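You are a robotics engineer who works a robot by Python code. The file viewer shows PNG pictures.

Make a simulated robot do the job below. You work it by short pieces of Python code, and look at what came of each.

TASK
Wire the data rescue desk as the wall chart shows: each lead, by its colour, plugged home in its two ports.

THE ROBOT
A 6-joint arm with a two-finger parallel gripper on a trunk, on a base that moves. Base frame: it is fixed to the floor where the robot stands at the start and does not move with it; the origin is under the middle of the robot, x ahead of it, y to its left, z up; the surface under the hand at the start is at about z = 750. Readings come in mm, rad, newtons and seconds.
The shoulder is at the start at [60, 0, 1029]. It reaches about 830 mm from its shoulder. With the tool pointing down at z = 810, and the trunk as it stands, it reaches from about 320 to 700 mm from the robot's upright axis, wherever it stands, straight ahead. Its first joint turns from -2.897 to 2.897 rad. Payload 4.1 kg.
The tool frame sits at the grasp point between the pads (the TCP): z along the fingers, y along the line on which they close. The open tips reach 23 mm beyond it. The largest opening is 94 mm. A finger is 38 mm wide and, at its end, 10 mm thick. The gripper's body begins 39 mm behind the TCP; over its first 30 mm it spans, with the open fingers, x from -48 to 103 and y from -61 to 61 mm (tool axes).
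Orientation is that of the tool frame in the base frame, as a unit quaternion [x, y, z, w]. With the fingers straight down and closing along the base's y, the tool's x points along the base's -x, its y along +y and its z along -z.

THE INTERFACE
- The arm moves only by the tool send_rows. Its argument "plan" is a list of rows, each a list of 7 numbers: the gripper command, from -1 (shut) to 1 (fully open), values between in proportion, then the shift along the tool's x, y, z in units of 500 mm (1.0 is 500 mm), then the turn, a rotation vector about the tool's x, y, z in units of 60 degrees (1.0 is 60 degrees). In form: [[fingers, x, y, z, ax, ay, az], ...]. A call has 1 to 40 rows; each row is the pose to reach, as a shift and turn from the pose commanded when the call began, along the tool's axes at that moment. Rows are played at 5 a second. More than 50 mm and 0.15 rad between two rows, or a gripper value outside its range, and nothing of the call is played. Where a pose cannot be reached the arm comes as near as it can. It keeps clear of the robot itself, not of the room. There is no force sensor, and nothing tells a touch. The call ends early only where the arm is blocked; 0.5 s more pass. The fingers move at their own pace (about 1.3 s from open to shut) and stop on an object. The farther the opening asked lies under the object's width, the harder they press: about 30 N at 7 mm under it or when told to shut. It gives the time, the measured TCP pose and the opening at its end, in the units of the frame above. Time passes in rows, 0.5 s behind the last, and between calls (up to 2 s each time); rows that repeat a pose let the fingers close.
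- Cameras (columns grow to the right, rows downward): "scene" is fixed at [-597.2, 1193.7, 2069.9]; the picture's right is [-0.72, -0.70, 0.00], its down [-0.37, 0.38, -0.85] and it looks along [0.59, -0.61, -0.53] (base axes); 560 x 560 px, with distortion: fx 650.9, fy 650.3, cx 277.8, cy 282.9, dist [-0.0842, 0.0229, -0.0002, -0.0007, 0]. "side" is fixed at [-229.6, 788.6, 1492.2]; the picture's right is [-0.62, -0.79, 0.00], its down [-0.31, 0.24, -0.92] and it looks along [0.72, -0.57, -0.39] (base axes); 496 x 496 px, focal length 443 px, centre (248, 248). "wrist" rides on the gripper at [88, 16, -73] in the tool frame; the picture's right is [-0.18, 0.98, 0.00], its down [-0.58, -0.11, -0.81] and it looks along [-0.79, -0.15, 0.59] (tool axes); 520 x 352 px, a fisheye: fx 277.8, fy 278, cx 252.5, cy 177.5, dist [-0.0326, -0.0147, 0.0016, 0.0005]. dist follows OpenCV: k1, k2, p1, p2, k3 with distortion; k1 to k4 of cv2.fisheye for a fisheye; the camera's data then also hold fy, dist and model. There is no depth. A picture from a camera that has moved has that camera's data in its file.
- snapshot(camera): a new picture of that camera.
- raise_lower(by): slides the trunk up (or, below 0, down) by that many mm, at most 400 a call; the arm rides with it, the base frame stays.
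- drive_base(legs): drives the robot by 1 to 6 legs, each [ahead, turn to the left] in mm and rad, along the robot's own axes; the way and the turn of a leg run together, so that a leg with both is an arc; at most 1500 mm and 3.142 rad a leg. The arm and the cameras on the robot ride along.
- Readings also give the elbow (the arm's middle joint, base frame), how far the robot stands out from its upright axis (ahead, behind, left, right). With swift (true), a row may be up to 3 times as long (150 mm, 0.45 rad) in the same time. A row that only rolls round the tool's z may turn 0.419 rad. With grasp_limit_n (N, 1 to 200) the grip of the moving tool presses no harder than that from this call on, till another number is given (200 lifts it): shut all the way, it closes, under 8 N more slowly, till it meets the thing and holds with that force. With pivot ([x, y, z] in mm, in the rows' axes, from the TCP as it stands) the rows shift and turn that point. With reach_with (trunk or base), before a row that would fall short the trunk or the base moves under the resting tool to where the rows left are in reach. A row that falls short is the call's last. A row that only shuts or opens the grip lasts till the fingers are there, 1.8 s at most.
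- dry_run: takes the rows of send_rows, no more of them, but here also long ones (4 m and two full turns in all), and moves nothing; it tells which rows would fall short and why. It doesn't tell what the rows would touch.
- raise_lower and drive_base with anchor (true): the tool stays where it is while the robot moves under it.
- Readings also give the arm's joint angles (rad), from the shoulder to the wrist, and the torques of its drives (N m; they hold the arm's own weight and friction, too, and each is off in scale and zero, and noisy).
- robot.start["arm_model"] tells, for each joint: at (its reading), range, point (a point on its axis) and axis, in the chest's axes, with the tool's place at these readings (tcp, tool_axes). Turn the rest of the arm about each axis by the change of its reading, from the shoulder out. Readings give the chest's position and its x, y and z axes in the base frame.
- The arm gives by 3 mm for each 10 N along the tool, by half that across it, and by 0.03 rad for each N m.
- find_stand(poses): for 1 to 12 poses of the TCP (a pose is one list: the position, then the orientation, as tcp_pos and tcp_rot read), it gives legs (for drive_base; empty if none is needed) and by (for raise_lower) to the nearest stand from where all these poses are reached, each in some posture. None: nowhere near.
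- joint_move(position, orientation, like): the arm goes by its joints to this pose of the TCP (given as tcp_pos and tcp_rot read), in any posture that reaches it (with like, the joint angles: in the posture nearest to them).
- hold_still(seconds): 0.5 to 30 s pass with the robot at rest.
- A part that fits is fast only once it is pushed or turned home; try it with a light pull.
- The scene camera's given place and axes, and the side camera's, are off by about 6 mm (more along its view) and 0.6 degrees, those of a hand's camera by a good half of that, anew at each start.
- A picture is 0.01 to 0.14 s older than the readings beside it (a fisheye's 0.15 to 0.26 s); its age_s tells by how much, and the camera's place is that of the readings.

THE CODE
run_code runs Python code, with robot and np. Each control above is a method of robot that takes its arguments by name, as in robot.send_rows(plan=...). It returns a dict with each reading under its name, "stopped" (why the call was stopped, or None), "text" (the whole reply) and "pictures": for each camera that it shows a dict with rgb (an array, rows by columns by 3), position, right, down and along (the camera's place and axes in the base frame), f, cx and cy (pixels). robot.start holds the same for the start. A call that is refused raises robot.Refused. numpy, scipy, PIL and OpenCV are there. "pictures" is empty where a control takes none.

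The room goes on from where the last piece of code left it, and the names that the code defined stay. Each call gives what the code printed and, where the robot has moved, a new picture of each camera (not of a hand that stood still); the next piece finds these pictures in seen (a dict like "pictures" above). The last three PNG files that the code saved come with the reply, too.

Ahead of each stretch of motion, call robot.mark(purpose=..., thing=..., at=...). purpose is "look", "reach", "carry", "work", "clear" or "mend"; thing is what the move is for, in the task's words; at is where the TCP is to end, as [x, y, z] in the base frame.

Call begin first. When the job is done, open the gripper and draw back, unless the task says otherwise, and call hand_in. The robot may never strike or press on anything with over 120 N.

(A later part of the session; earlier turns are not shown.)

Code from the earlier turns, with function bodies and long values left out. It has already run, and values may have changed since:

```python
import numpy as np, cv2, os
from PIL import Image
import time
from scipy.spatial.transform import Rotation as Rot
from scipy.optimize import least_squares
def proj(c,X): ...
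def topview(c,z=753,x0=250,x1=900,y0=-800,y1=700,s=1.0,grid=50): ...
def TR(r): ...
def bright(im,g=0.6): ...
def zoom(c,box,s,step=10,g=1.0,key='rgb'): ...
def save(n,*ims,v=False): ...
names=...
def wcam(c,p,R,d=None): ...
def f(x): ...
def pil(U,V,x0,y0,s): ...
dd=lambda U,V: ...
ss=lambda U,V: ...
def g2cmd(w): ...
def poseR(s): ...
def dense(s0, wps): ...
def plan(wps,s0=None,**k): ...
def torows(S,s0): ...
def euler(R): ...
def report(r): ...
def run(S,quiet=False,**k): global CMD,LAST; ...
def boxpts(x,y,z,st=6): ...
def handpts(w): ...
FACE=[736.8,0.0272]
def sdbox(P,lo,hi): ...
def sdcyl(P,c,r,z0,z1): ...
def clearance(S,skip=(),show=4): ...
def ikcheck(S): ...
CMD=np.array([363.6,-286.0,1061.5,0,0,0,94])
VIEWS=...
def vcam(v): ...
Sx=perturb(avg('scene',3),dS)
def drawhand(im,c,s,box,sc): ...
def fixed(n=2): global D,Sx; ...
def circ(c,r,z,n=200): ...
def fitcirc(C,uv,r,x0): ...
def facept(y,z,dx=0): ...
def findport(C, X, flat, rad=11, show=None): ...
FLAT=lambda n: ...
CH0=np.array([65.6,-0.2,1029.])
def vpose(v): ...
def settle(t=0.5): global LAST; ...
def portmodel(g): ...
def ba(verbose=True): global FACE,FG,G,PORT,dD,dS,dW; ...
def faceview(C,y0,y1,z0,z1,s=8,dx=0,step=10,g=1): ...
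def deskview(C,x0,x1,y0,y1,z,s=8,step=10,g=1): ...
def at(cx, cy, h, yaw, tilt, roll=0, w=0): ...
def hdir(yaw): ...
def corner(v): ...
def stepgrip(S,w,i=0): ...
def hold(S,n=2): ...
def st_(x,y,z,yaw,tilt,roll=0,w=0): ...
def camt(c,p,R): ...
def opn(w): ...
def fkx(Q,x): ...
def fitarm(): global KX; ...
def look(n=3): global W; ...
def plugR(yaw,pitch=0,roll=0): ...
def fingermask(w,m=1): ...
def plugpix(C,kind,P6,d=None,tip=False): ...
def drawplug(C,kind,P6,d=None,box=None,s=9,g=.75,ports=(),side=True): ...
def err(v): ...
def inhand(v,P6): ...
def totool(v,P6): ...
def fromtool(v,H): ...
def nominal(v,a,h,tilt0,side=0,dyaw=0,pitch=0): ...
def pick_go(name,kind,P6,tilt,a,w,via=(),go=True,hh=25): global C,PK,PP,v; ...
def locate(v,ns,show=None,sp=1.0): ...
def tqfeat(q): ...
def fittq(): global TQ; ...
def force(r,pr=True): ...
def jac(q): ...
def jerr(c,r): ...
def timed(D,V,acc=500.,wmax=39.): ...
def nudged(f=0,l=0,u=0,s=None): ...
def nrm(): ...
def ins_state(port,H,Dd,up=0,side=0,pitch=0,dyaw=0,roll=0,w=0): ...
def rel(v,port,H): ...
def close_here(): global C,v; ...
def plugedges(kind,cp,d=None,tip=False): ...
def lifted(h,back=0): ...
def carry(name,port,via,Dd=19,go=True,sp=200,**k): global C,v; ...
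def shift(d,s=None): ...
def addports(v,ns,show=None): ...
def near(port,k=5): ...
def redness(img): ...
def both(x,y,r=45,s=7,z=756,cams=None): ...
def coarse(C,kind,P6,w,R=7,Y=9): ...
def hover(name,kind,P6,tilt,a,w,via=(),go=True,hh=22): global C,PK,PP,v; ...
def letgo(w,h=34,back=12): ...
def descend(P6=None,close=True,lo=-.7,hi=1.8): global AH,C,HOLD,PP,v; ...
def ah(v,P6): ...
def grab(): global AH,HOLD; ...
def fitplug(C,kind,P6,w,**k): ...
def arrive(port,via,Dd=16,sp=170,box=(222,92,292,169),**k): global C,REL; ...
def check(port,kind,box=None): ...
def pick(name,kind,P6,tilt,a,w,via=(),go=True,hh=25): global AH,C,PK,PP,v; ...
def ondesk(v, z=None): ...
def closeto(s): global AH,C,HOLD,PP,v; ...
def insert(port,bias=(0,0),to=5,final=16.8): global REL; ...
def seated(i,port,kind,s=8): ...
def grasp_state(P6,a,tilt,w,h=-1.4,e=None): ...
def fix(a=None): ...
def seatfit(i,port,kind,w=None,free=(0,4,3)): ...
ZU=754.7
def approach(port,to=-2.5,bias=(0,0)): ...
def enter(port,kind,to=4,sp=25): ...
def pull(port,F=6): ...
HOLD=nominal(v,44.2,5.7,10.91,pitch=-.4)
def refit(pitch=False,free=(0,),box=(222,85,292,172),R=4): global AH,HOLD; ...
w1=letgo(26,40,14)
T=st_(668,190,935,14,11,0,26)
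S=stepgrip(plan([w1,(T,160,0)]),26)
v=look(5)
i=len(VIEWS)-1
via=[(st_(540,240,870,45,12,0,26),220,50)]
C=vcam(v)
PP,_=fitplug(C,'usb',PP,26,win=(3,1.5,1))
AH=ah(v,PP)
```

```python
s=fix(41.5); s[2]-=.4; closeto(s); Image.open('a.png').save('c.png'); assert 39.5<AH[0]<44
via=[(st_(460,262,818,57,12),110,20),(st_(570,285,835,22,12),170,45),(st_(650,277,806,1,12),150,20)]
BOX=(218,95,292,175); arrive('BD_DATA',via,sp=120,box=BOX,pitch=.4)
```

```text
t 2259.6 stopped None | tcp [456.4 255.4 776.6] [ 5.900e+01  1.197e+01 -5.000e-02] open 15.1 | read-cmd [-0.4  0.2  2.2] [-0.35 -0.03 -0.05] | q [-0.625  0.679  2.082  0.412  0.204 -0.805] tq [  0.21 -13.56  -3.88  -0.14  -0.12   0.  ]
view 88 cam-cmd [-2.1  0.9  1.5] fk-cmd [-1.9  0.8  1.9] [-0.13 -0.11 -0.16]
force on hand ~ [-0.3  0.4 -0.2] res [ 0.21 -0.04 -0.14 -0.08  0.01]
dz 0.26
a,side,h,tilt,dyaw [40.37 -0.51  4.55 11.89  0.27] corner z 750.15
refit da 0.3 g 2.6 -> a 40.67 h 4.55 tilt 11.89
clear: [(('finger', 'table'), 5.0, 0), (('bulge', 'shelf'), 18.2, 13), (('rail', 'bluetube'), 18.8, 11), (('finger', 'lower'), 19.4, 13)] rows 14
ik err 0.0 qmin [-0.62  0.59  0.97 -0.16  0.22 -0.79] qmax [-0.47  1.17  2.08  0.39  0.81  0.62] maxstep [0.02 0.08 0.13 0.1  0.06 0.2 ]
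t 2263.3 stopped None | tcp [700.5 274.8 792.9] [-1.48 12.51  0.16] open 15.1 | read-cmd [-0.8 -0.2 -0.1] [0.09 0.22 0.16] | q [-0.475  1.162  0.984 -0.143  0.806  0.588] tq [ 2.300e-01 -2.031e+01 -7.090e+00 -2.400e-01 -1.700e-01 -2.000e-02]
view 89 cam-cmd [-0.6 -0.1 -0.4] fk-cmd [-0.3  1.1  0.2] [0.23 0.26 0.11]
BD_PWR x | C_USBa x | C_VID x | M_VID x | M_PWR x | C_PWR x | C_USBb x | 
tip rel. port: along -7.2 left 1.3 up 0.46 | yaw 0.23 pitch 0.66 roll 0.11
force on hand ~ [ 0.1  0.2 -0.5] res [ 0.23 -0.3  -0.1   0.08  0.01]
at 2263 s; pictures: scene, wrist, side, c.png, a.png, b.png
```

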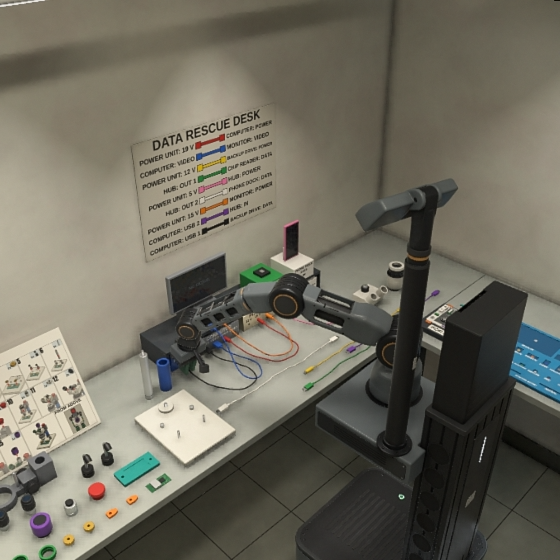

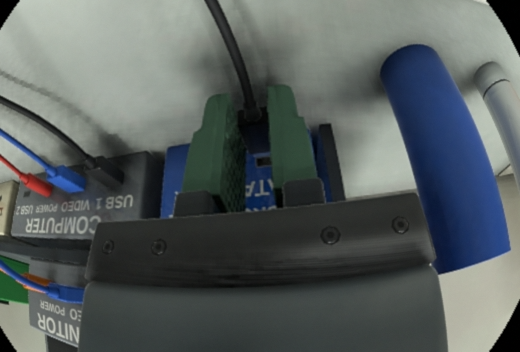

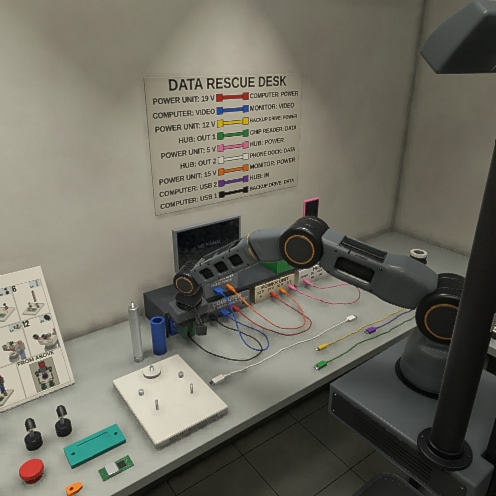

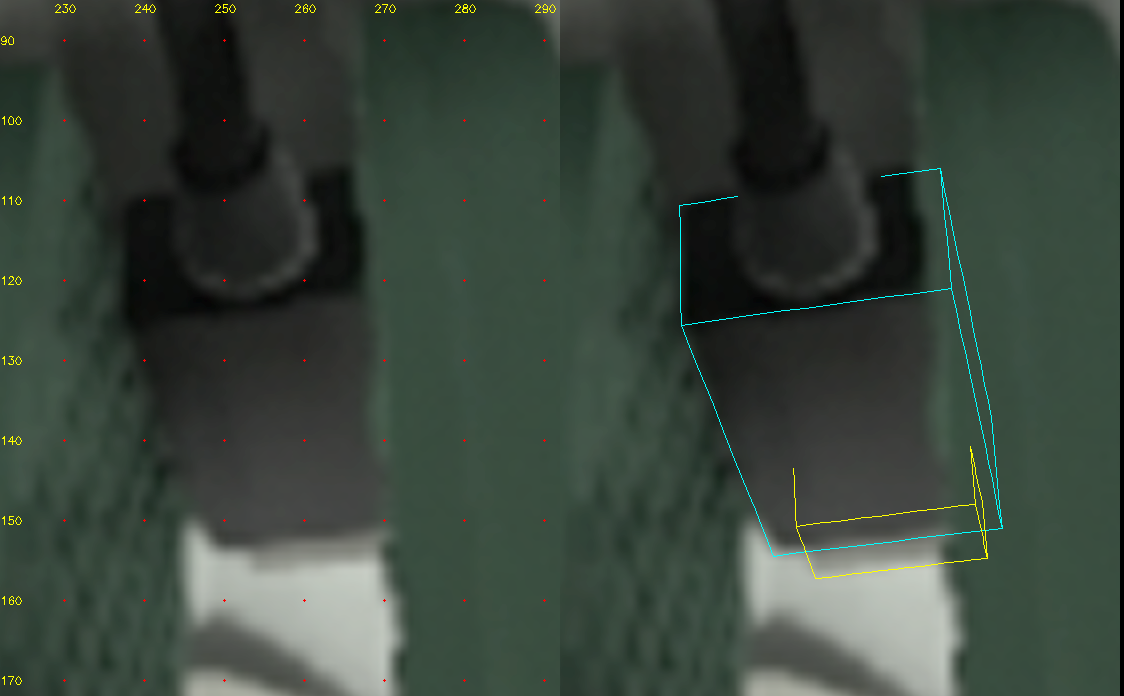

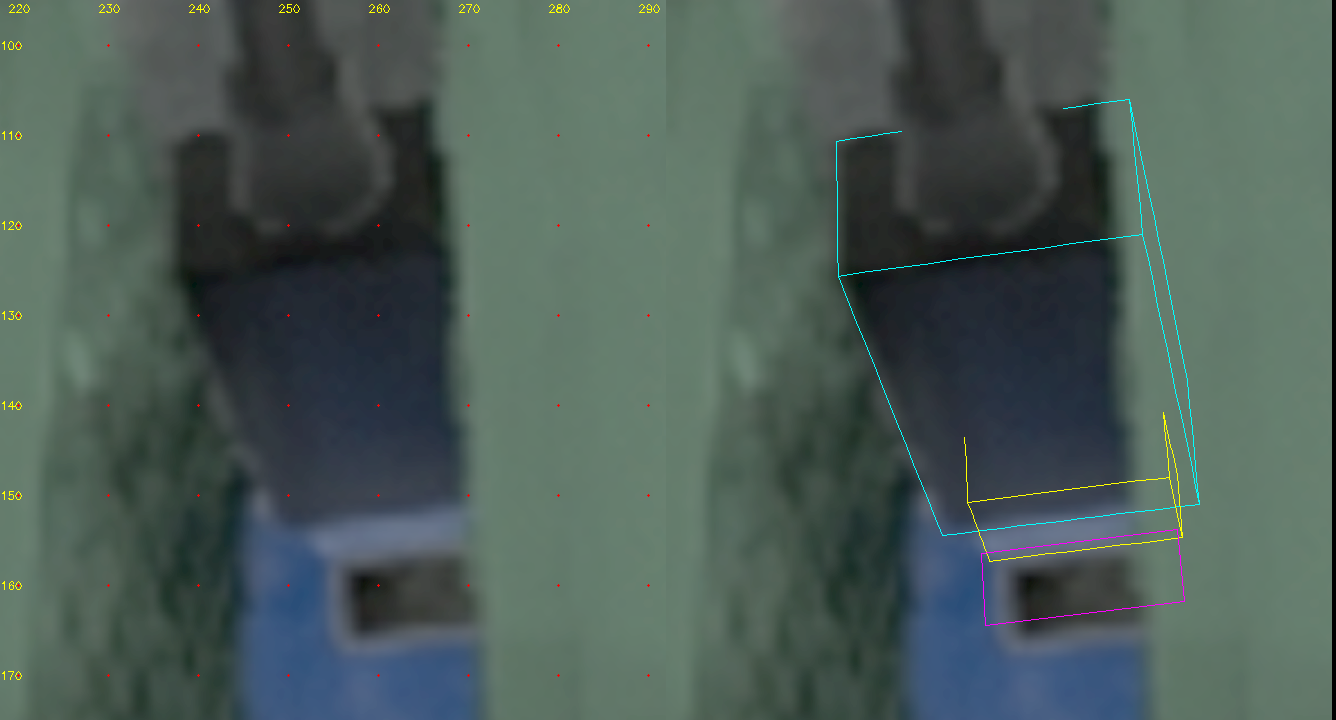

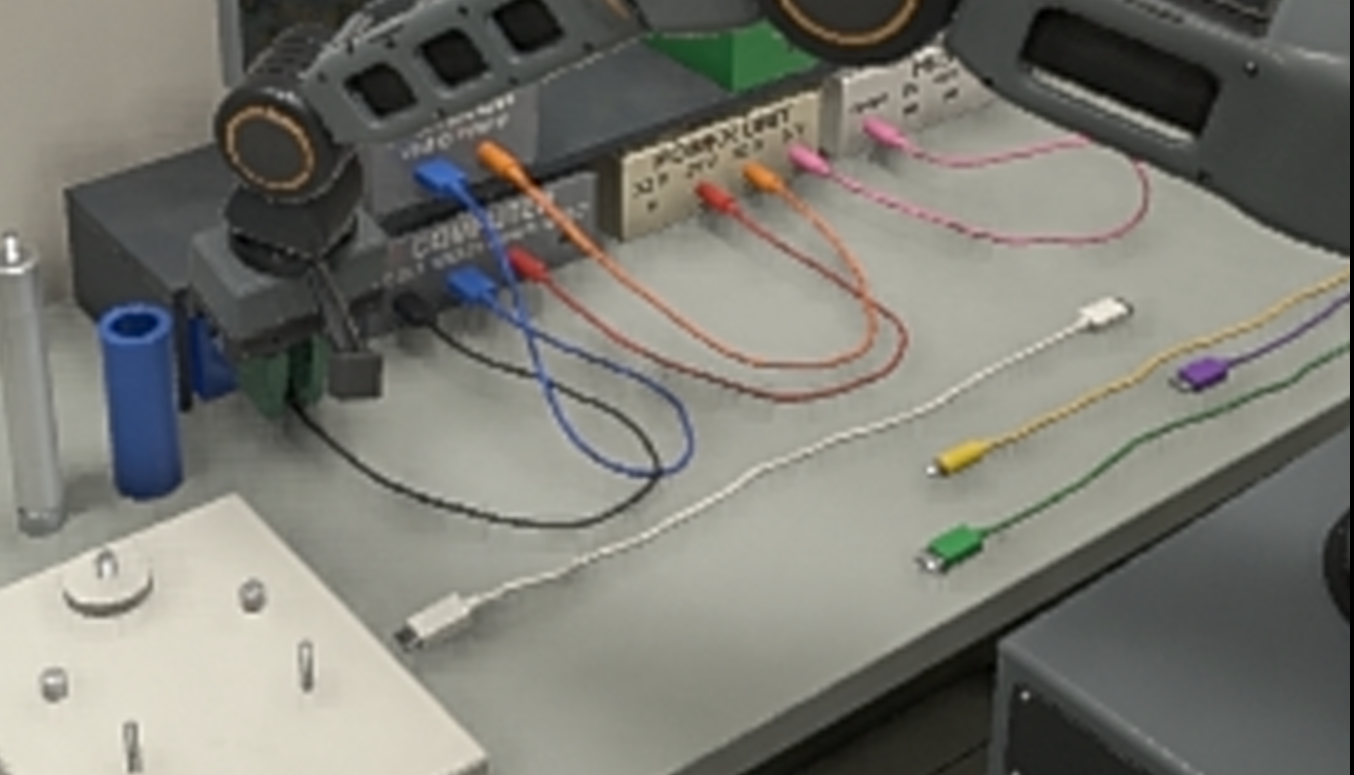

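```python
def handmask(w):
    M=(fingermask(w)>0).astype(np.uint8).copy()
    cv2.fillPoly(M,[np.array([(92,216),(150,212),(150,186),(350,172),(352,194),(422,186),(452,352),(72,352)])],1)
    yy,xx=np.mgrid[:352,:520]; M[np.hypot(xx-255,yy-176)>285]=1; M[:3]=1; M[:,:3]=1; M[:,-3:]=1; M[-3:]=1
    return cv2.dilate(M,np.ones((5,5),np.uint8))
LM=[]
for n in names:
    for dz in (15,33):
        for dy in (-10,10): LM.append(PORT[n]+[FACE[1]*dy,dy,dz])
LM=np.array(LM); gy_,gz_=np.meshgrid(np.arange(-11,11.1,.33),np.arange(-7,7.1,.33)); GRID=np.stack([FACE[1]*gy_,gy_,gz_],-1)
def patch(vv,X,Cv=None,M=None):
    Cv=Cv or vcam(vv); U=proj(Cv,(X+GRID).reshape(-1,3)).reshape(GRID.shape[:2]+(2,))
    if not np.isfinite(U).all() or U[...,0].min()<3 or U[...,0].max()>516 or U[...,1].min()<3 or U[...,1].max()>348: return None
    if 'M' not in vv: vv['M']=handmask(vv['r']['opening'])
    ij=np.round(U).astype(int)
    if vv['M'][ij[...,1],ij[...,0]].any(): return None
    g=np.log(vv['c']['rgbf'].mean(2).astype(np.float32)+6); p=cv2.remap(g,U[...,0].astype(np.float32),U[...,1].astype(np.float32),cv2.INTER_CUBIC)
    return cv2.GaussianBlur(p,(0,0),1.3)-cv2.GaussianBlur(p,(0,0),7)
REFS=[i for i,vv in enumerate(VIEWS) if len(vv.get('obs',{}))>=3 and i>=20]
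def landmarks(v,refs=None,cmin=.85):
    Cn=vcam(v); out=[]; CR={i:vcam(VIEWS[i]) for i in (refs or REFS) if VIEWS[i] is not v}
    for X in LM:
        if (X-Cn['position'])@Cn['along']<20: continue
        p=patch(v,X,Cn)
        if p is None or p.std()<.035: continue
        d=(X-Cn['position']); d/=np.linalg.norm(d); sh=[]
        for i in sorted(CR,key=lambda i:-((X-CR[i]['position'])@d)/np.linalg.norm(X-CR[i]['position'])+np.linalg.norm(X-CR[i]['position'])/3000)[:14]:
            q=patch(VIEWS[i],X,CR[i])
            if q is None: continue
            m=cv2.matchTemplate(np.pad(p,4),q[7:-7,7:-7],cv2.TM_CCOEFF_NORMED); k=np.unravel_index(m.argmax(),m.shape)
            if m[k]<cmin or min(k)==0 or k[0]==m.shape[0]-1 or k[1]==m.shape[1]-1: continue
            sb=lambda a,b,c:.5*(a-c)/(a-2*b+c)
            sh.append([(k[1]-11+sb(*m[k[0],k[1]-1:k[1]+2]))*.33,(k[0]-11+sb(*m[k[0]-1:k[0]+2,k[1]]))*.33])
            if len(sh)>=3: break
        if sh: s=np.median(sh,0); out.append((X,proj(Cn,X+[FACE[1]*s[0],s[0],s[1]])[0]))
    return out
def locate(v,ns,show=None,sp=1.0,extra=None):
    v['sp']=sp; addports(v,[n for n in ns if n not in DONE],show); v['obs'].update(extra or {}); ns=list(v['obs'])
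    for it in range(2):
        L=landmarks(v); X=np.array([PORT[n] for n in ns]+[l[0] for l in L]); U=np.array([v['obs'][n] for n in ns]+[l[1] for l in L]); sg=np.r_[[.25]*len(ns),[.5]*len(L)][:,None]
        if not len(X): print('nothing to locate by'); return
        def f(d):
            Cc=wcam(v['c'],v['pf']+CH0+d[:3],Rot.from_rotvec(d[3:]).as_matrix()@v['Rf'])
            return np.r_[((proj(Cc,X)-U)/sg).ravel(),d[:3]/sp,d[3:]/.0008]
        o=least_squares(f,np.zeros(6),loss='soft_l1'); v['dp'],v['dr']=o.x[:3],o.x[3:]; v['sp']=.5
    r=o.fun[:-6].reshape(-1,2)*sg
    print('located: dp',np.round(o.x[:3],2),'dr',np.round(np.degrees(o.x[3:]),2),'ports',len(ns),np.round(r[:len(ns)],1).tolist(),'labels',len(L),'rms',np.round(np.sqrt((r[len(ns):]**2).mean()),2) if L else 0)
DONE={'C_VID','C_PWR','PU2','H_PWR','PU4','C_USBa','PU3','M_PWR','M_VID'}
t0=time.time(); locate(v,near('BD_DATA')); print(time.time()-t0); C=vcam(v); REL=rel(v,'BD_DATA',HOLD)
save('a.png',drawplug(C,'usb',fromtool(v,HOLD),box=BOX,s=9,g=.55,ports=['BD_DATA']))
```

```text
BD_PWR x | C_USBb x | 
nothing to locate by
0.1452805995941162
tip rel. port: along -7.2 left 1.3 up 0.46 | yaw 0.23 pitch 0.66 roll 0.11
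at 2263 s; pictures: a.png
```

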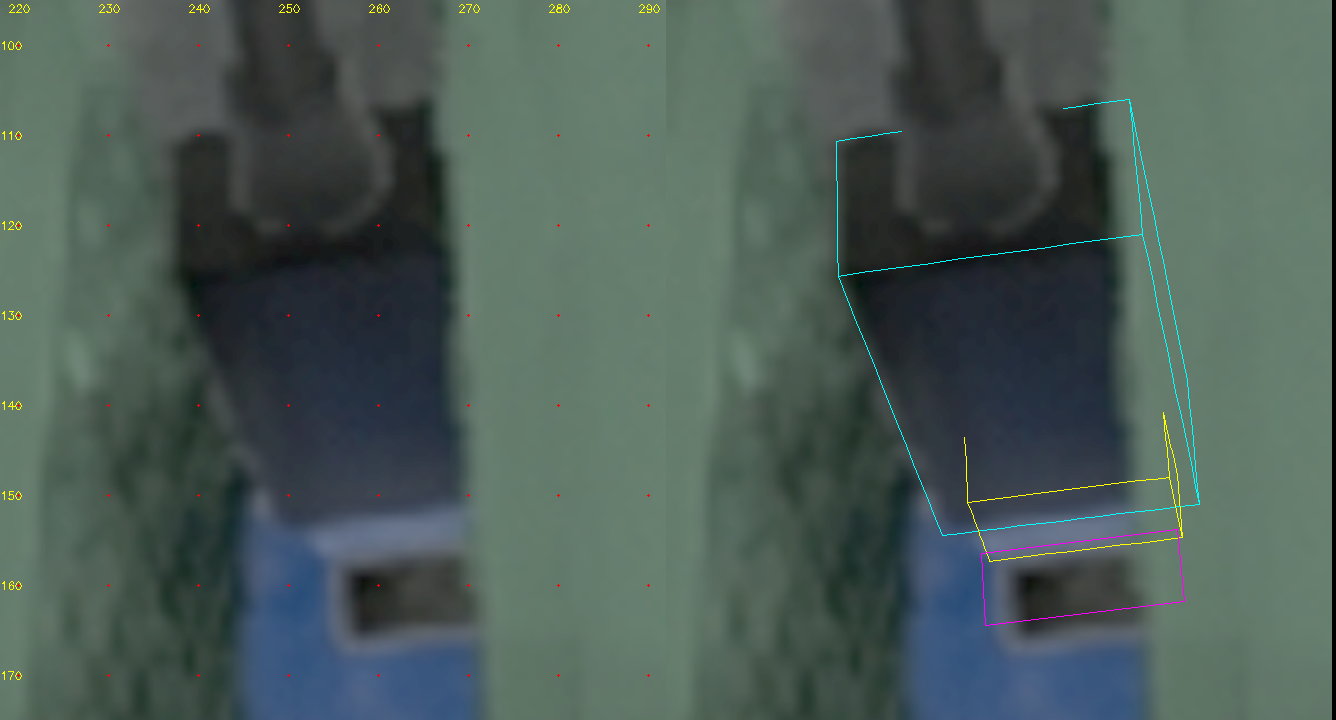

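```python
M=handmask(15); im=v['c']['rgb'].copy(); im[M>0]//=3
for X in LM:
    u=proj(C,X)[0]; p=patch(v,X,C)
    if 0<u[0]<520 and 0<u[1]<352: cv2.circle(im,tuple(np.round(u).astype(int).tolist()),2,(0,255,0) if p is not None else (255,0,0),-1); print(np.round(X[1:]),None if p is None else round(float(p.std()),3),end='; ')
save('a.png',cv2.resize(im,None,fx=2.4,fy=2.4,interpolation=cv2.INTER_CUBIC)); print(REFS)
```

```text
[264. 786.] None; [284. 786.] None; [264. 804.] None; [284. 804.] None; [223. 786.] None; [243. 786.] None; [223. 804.] None; [243. 804.] None; [157. 786.] None; [177. 786.] None; [157. 804.] None; [177. 804.] None; [116. 786.] None; [136. 786.] None; [116. 804.] None; [136. 804.] None; [ 75. 786.] None; [ 95. 786.] None; [ 75. 804.] None; [ 95. 804.] None; [ 34. 786.] None; [ 54. 786.] None; [ 34. 804.] None; [ 54. 804.] None; [136. 868.] None; [156. 868.] None; [136. 886.] None; [156. 886.] None; [ 95. 868.] None; [115. 868.] None; [ 95. 886.] None; [115. 886.] None; [20, 21, 22, 23, 24, 25, 26, 27, 28, 29, 30, 33, 34, 35, 36, 37, 38, 42, 43, 44, 45, 49, 50, 51, 52, 53, 55, 56, 57, 58, 62, 63, 64, 65, 66, 67, 70, 71, 72, 73, 76, 77, 78, 79, 82, 83, 84, 85, 86]
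at 2263 s; pictures: a.png
```

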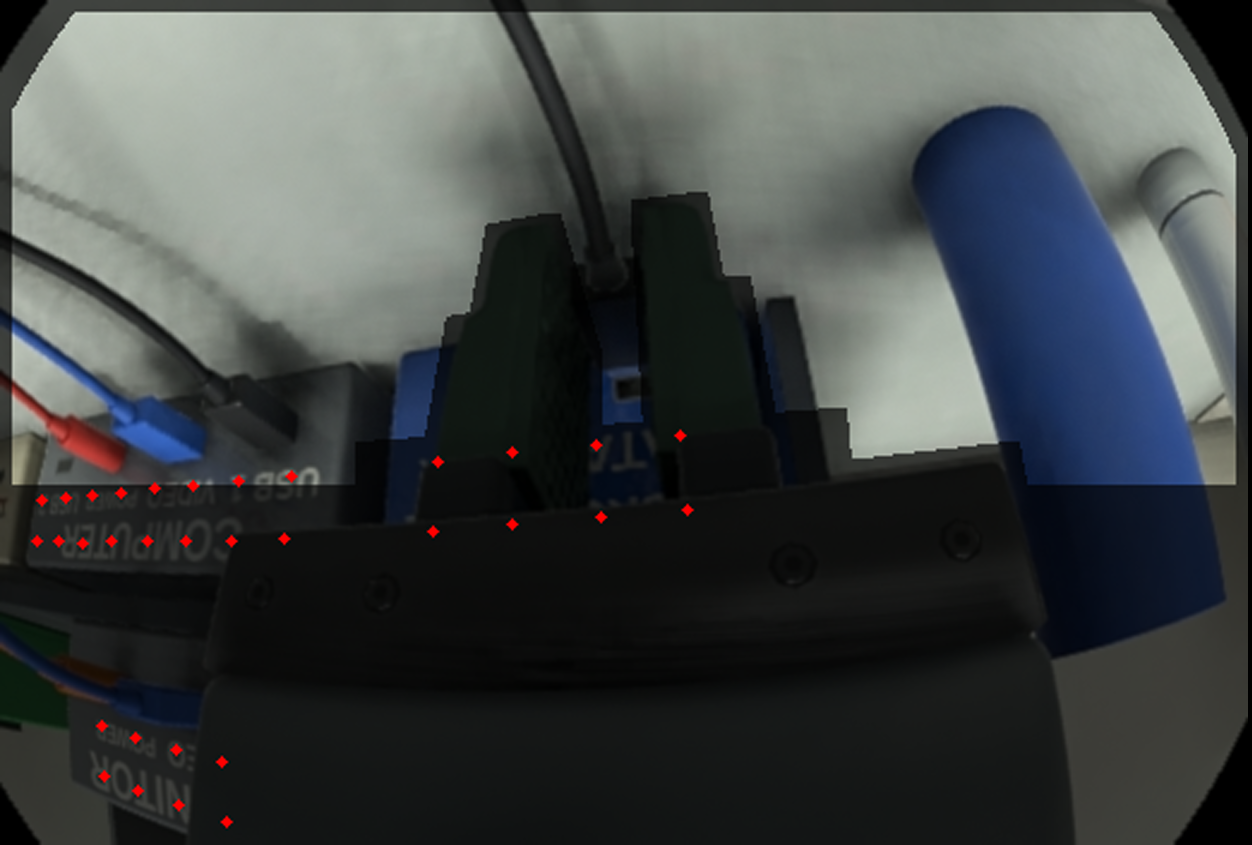

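```python
def handmask(w):
    M=(fingermask(w)>0).astype(np.uint8).copy(); M[196:]=0
    cv2.fillPoly(M,[np.array([(92,219),(156,213),(160,186),(345,172),(348,195),(421,188),(452,352),(72,352)])],1)
    yy,xx=np.mgrid[:352,:520]; M[np.hypot(xx-255,yy-176)>285]=1
    return cv2.dilate(M,np.ones((3,3),np.uint8))
for vv in VIEWS: vv.pop('M',None)
t0=time.time(); locate(v,near('BD_DATA')); print(time.time()-t0); C=vcam(v); REL=rel(v,'BD_DATA',HOLD)
save('a.png',drawplug(C,'usb',fromtool(v,HOLD),box=BOX,s=9,g=.55,ports=['BD_DATA']))
```

```text
BD_PWR x | C_USBb x | 
located: dp [-1.71 -1.47 -0.2 ] dr [ 0.01  0.   -0.01] ports 0 [] labels 5 rms 0.15
1.15806245803833
tip rel. port: along -8.88 left -0.22 up 0.26 | yaw 0.22 pitch 0.66 roll 0.12
at 2263 s; pictures: a.png
```

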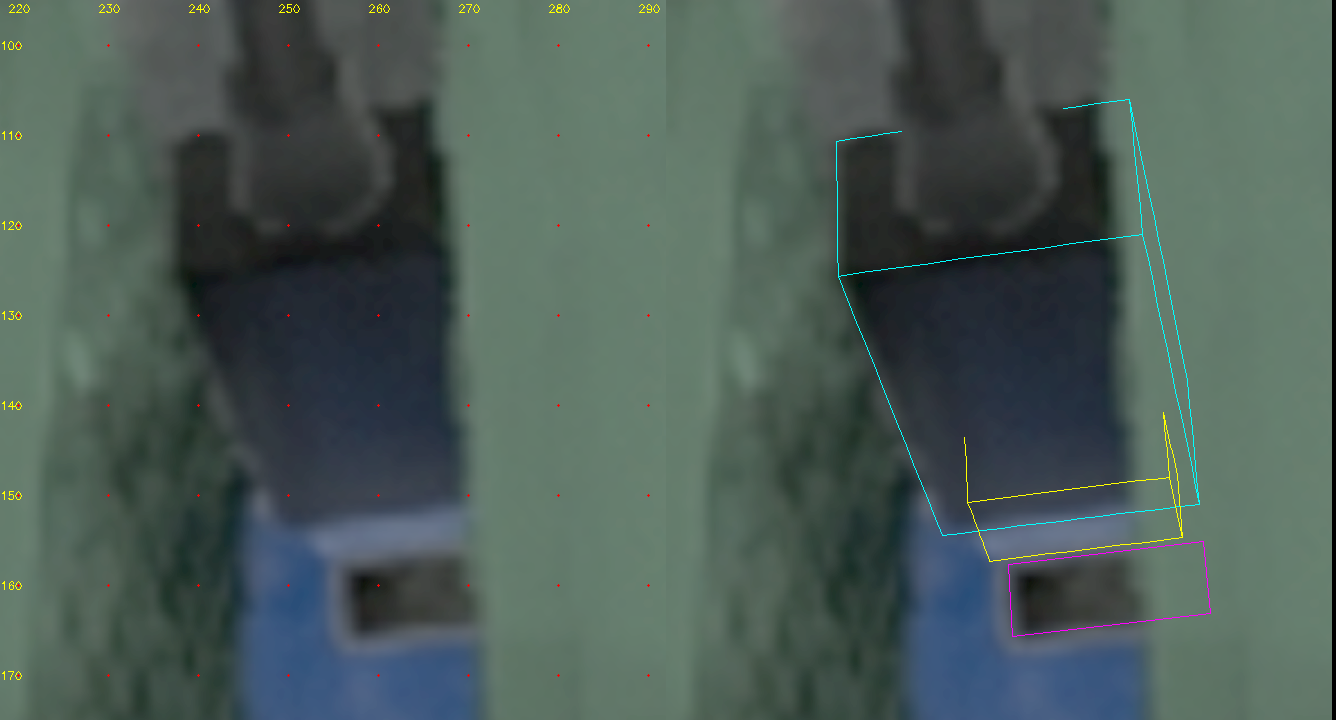

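```python
ok=insert('BD_DATA',bias=(.25,0),to=4.5,final=16.8)
if ok: DONE.add('BD_DATA')
fixed(4); save('b.png',*both(425,20,60,5.5)); save('c.png',bright(topview(Sx,754,330,800,-720,420,1.3),.85))
```

```text
t 2264.9 stopped None | tcp [713.1 274.7 793.5] [-1.38 12.29  0.03] open 15.1 | read-cmd [-1.6 -0.4  0.8] [ 0.19 -0.01  0.03] | q [-0.464  1.216  0.878 -0.131  0.864  0.567] tq [  1.43 -21.05  -8.81  -0.63  -1.11  -0.04]
view 90 cam-cmd [-2.4  0.7  0.4] fk-cmd [-1.2  0.1 -0.3] [ 0.03 -0.19  0.02]
BD_PWR x | C_USBb [ 2.83 -0.28] | 
located: dp [-1.01 -0.83  0.85] dr [-0.   -0.   -0.01] ports 1 [[-0.0, 0.0]] labels 5 rms 0.09
tip rel. port: along 4.1 left -0.27 up 0.23 | yaw 0.02 pitch 0.21 roll 0.02
force on hand ~ [-6.3 -0.6  0.9] res [ 1.43 -0.69 -1.67 -0.3  -0.93]
t 2266.5 stopped None | tcp [718.7 275.1 793.7] [-1.53 11.37 -0.31] open 15.1 | read-cmd [-8.3  0.4  1. ] [ 0.05 -0.93 -0.31] | q [-0.459  1.265  0.78  -0.12   0.929  0.552] tq [  4.08 -23.63 -12.82  -1.46  -4.09  -0.14]
view 91 cam-cmd [-7.1  0.8  1.5] fk-cmd [-6.3  1.1 -0.6] [-0.13 -1.13 -0.27]
BD_PWR x | C_USBb x | 
located: dp [-1.42 -1.96  1.41] dr [-0.   -0.   -0.01] ports 0 [] labels 3 rms 0.12
tip rel. port: along 10.5 left -0.78 up -0.14 | yaw -0.14 pitch -0.73 roll -0.27
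force on hand ~ [-24.3  -4.3   4. ] res [ 4.08 -3.01 -5.57 -1.13 -3.93]
t 2267.8 stopped None | tcp [718.4 274.2 794.1] [-1.49 12.74  0.05] open 15.1 | read-cmd [ 2.4 -0.9  1.4] [0.08 0.45 0.05] | q [-0.463  1.225  0.859 -0.134  0.86   0.567] tq [ -1.46 -19.27  -5.99   0.16   1.04   0.05]
view 92 cam-cmd [1.2 1.2 0.4] fk-cmd [1.9 1.3 0.6] [0.08 0.58 0.28]
BD_PWR x | C_USBb [3.03 0.3 ] | 
located: dp [-0.88 -1.33  0.17] dr [-0.  0. -0.] ports 1 [[-0.0, 0.0]] labels 3 rms 0.1
tip rel. port: along 8.92 left 0.61 up 0.9 | yaw 0.07 pitch 0.98 roll 0.28
force on hand ~ [ 7.4  0.8 -1.3] res [-1.46  1.16  1.21  0.49  1.24]
CAME OUT?
at 2268 s; pictures: scene, wrist, side, a.png, b.png, c.png
```

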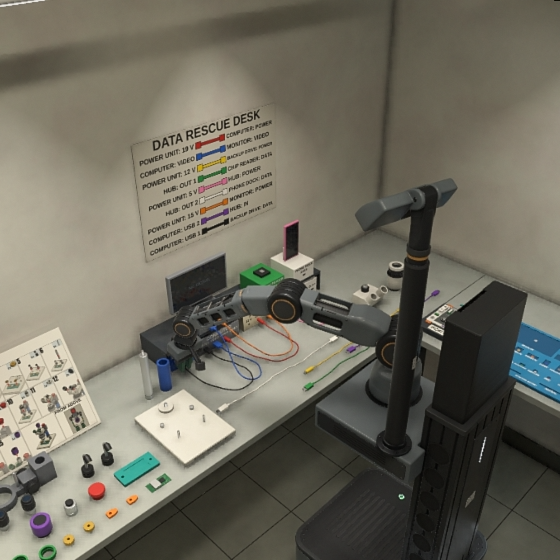

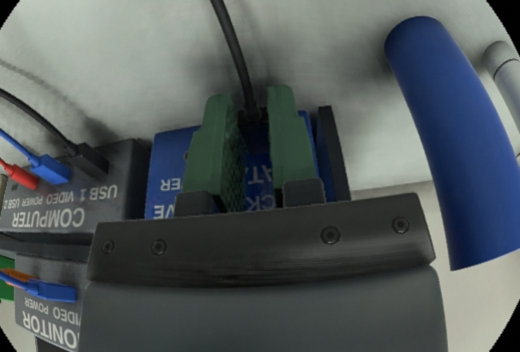

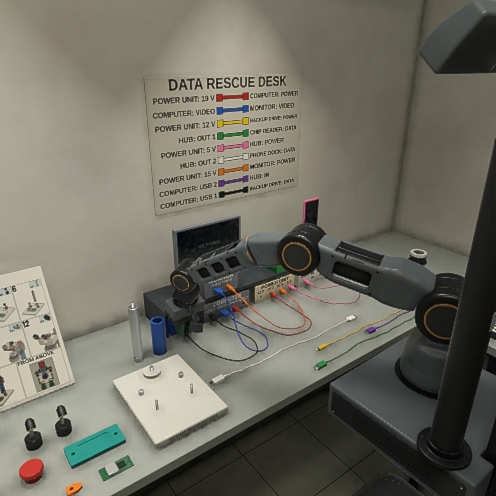

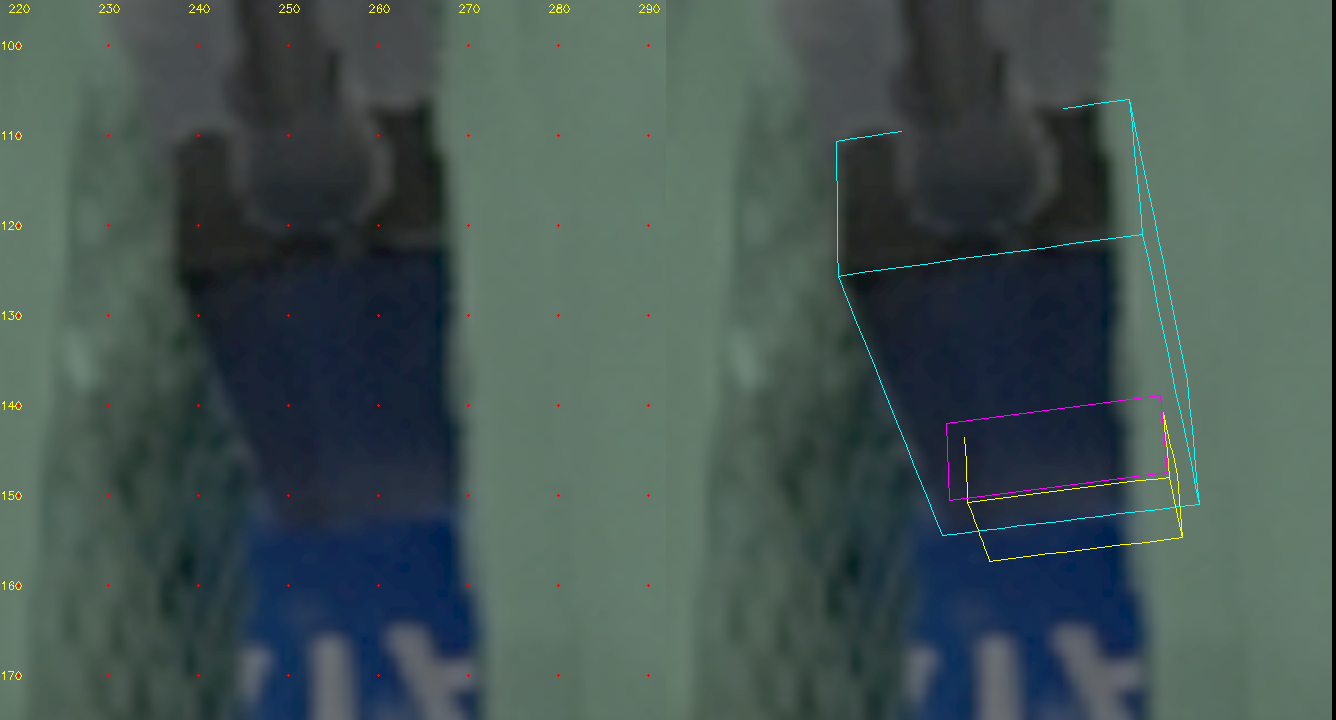

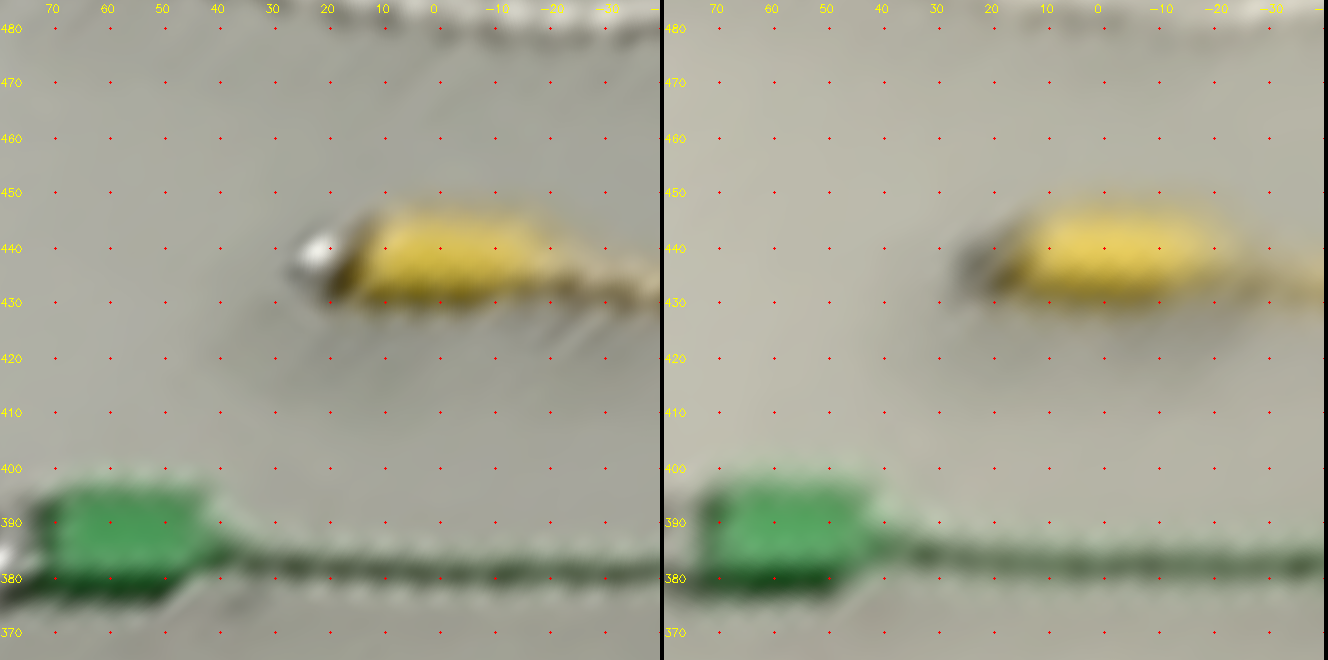

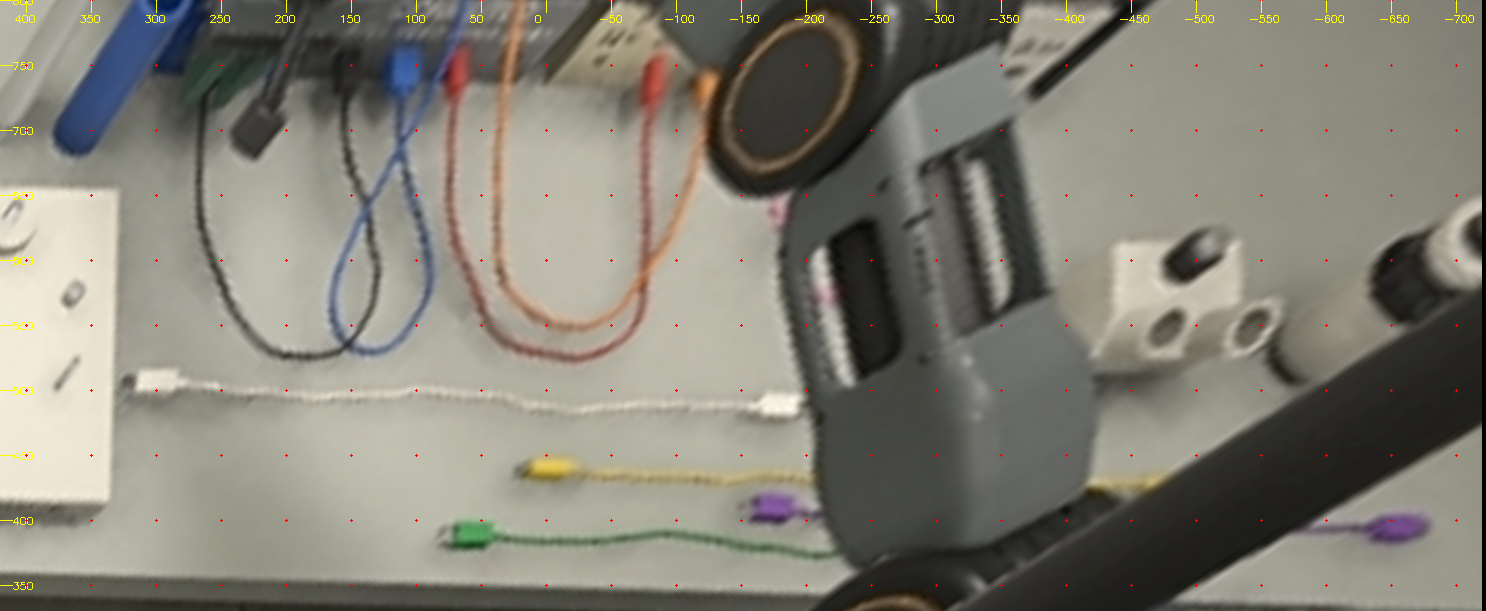

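```python
save('a.png',*[zoom(VIEWS[i]['c'],(235,140,280,200),9,10,.55) for i in (90,91,92)])
for i in (90,91,92):
    vv=VIEWS[i]; r=vv['r']; p,R=TR(r); Pf=p+R@HOLD[0]; Pc=vv['pc']+vv['Rc']@HOLD[0]; Pk=vv['pf']+CH0+vv['Rf']@HOLD[0]; print(i,np.round(Pf-PORT['BD_DATA'],1),np.round(Pc-PORT['BD_DATA'],1),np.round(Pk-PORT['BD_DATA'],1))
```

```text
90 [-4.2  0.3  0.5] [-5.1  1.3  0. ] [-3.9  0.7 -0.6]
91 [1.  0.5 0.3] [2.2 0.9 0.7] [ 2.9  1.2 -1.4]
92 [ 1.3 -0.3  1.3] [-0.   1.7  0.3] [0.8 1.9 0.6]
at 2268 s; pictures: a.png
```

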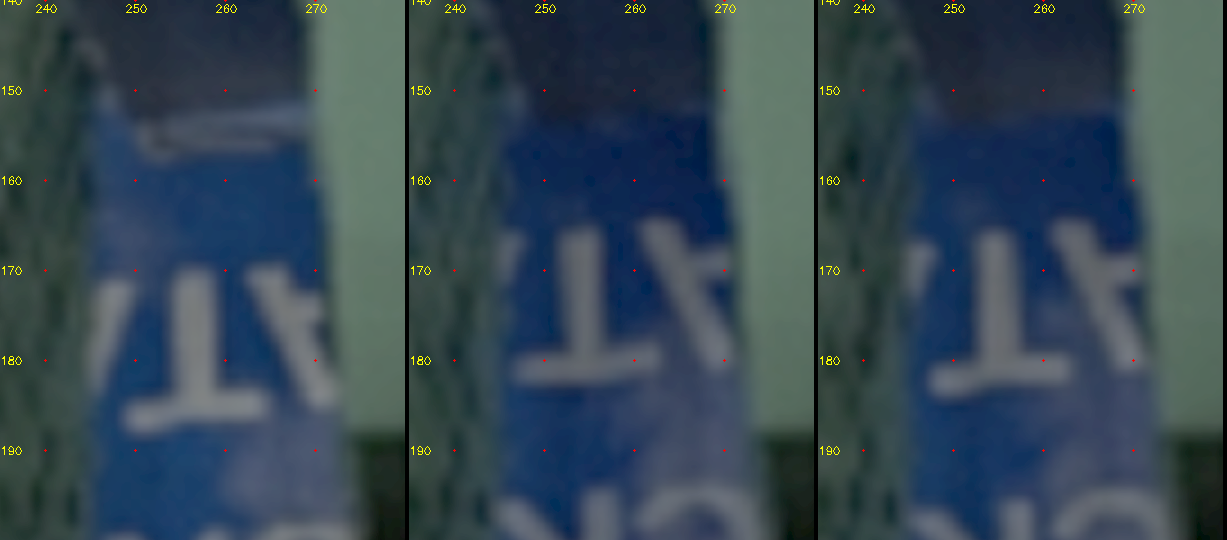

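```python
via=[letgo(24,40,16),(st_(560,200,885,35,12,0,24),220,60),(st_(450,30,850,80,12,0,24),220,30)]
pick('yellow lead','bar',[437,15,755.9,89,0,0],12,40.5,24,via=via)
ondesk(v); C=vcam(v); PP,_=fitplug(C,'bar',PP,24,win=(3,1.5,1)); AH=ah(v,PP); save('a.png',drawplug(C,'bar',PP,s=9))
```

```text
clear: [(('finger', 'lower'), 8.4, 0), (('finger', 'shelf'), 12.1, 0), (('rail', 'shelf'), 17.5, 0), (('rail', 'bluetube'), 18.4, 0)] rows 17
ik err 0.0 qmin [-0.47  0.35  0.89 -0.13  0.33 -2.37] qmax [0.16 1.19 2.35 0.69 0.87 0.57] maxstep [0.1  0.13 0.22 0.09 0.1  0.28]
STOPPED time: 2272.8
tcp_pos: [433.3, -13.7, 777.2]
tcp_rot: [-0.697, 0.709, 0.075, 0.076]
opening: 24.0
joint angles: [0.164, 0.579, 0.0, 2.335, 0.702, 0.332, -2.395]
joint torques: [-0.38, -10.96, -0.11, -3.12, 0.0, 0.11, -0.06]
elbow: [321.4, -32.3, 1270.6]
joints allow a turn about the tool's z of: [5.411, -0.524]
trunk travel left (down, up): [-459.0, 131.0]
robot x, y, heading: [68.5, 0.4, 0.001]
stands out: [424.0, 255.0, 275.0, 268.0]
chest position: [65.1, 0.7, 1027.3]
chest axes: [[1.0, 0.0, 0.0001], [0.0, 1.0, 0.0], [-0.0001, 0.0, 1.0]]
stopped in row 17: the arm was blocked; the commanded pose is now the measured one
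t 2273.3 stopped None | tcp [433.5 -13.5 777.1] [8.902e+01 1.226e+01 2.000e-02] open 24.0 | read-cmd [-3.  -1.8  2.3] [0.02 0.26 0.02] | q [ 0.164  0.581  2.335  0.702  0.332 -2.395] tq [ 5.000e-02 -1.152e+01 -2.460e+00 -1.200e-01  2.200e-01  1.000e-02]
view 93 cam-cmd [-2.6  0.2  2. ] fk-cmd [-3.7 -0.9  2.3] [0.02 0.16 0.04]
force on hand ~ [ 0.5  0.4 -1.1] res [ 0.05 -0.25  0.1  -0.09  0.02]
plug [436.96  15.98 755.9   86.29   0.     0.  ] {} {'sidea': (12, 0.2), 'sideb': (12, -0.25), 'front': (14, -0.01)}
a,side,h,tilt,dyaw [42.38 -3.68  5.24 12.16 -2.73] corner z 750.66
dz -0.51
plug [436.78  15.02 755.9   86.52   0.     0.  ] {} {'sidea': (11, 0.19), 'sideb': (12, -0.21), 'front': (14, -0.02)}
a,side,h,tilt,dyaw [41.42 -3.52  5.75 12.16 -2.5 ] corner z 750.15
at 2273 s; pictures: scene, wrist, side, a.png
```

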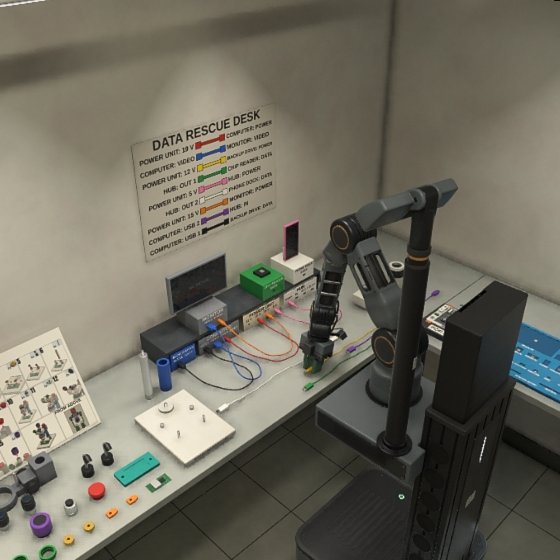

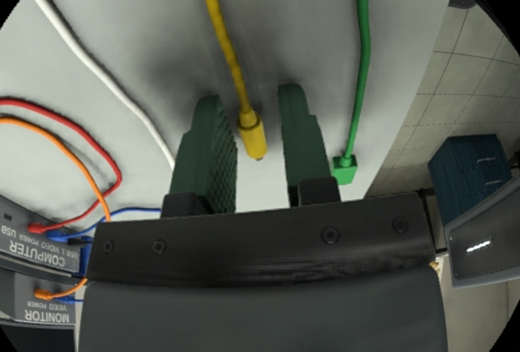

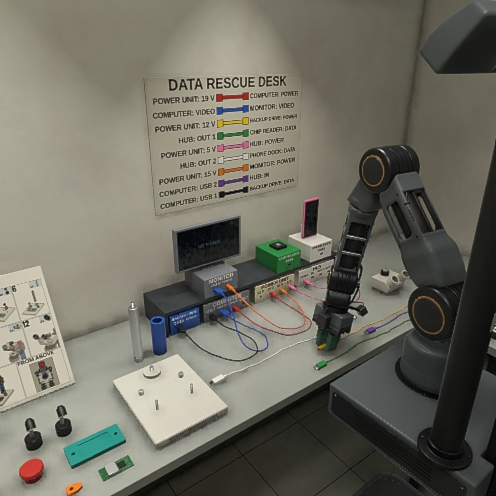

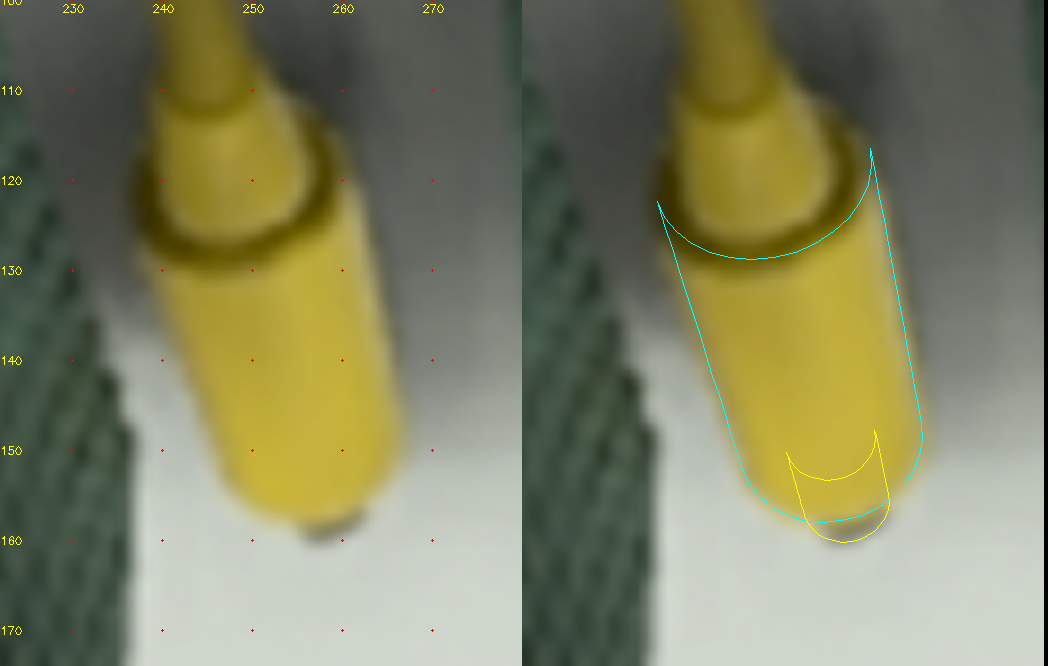

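```python
CMD[:3]+=[-3.1,-1.0,2.1]; CMD[3:6]=[89.02,12.2,.02]
_run=run
def run(S,quiet=False,**k):
    r=_run(S,quiet=quiet,**k)
    if r['stopped'] and 'measured one' in r['text']:
        p,R=TR(r); CMD[:3]=p; CMD[3:6]=euler(R); print('CMD resynced')
    return r
s=fix(41); s[2]-=1.2; closeto(s)
```

```text
t 2274.9 stopped None | tcp [435.9 -12.4 776.5] [86.9  12.18  0.  ] open 10.2 | read-cmd [ 0.1 -0.1  0.8] [ 0.39 -0.02 -0.02] | q [ 0.161  0.583  2.33   0.71   0.325 -2.361] tq [ -0.25 -10.36  -1.85  -0.07   0.43  -0.05]
view 94 cam-cmd [-0.1  0.2  1.6] fk-cmd [ 0.2 -0.3  1.2] [ 0.27 -0.25 -0.02]
force on hand ~ [ 1.1 -1.   1.9] res [-0.25  0.97  0.74 -0.04  0.24]
dz -0.34
a,side,h,tilt,dyaw [41.44  0.76  5.75 11.95 -0.26] corner z 750.15
refit da -1.1 g 1.43 -> a 40.34 h 5.75 tilt 11.95
at 2275 s; pictures: scene, wrist, side, a.png
```

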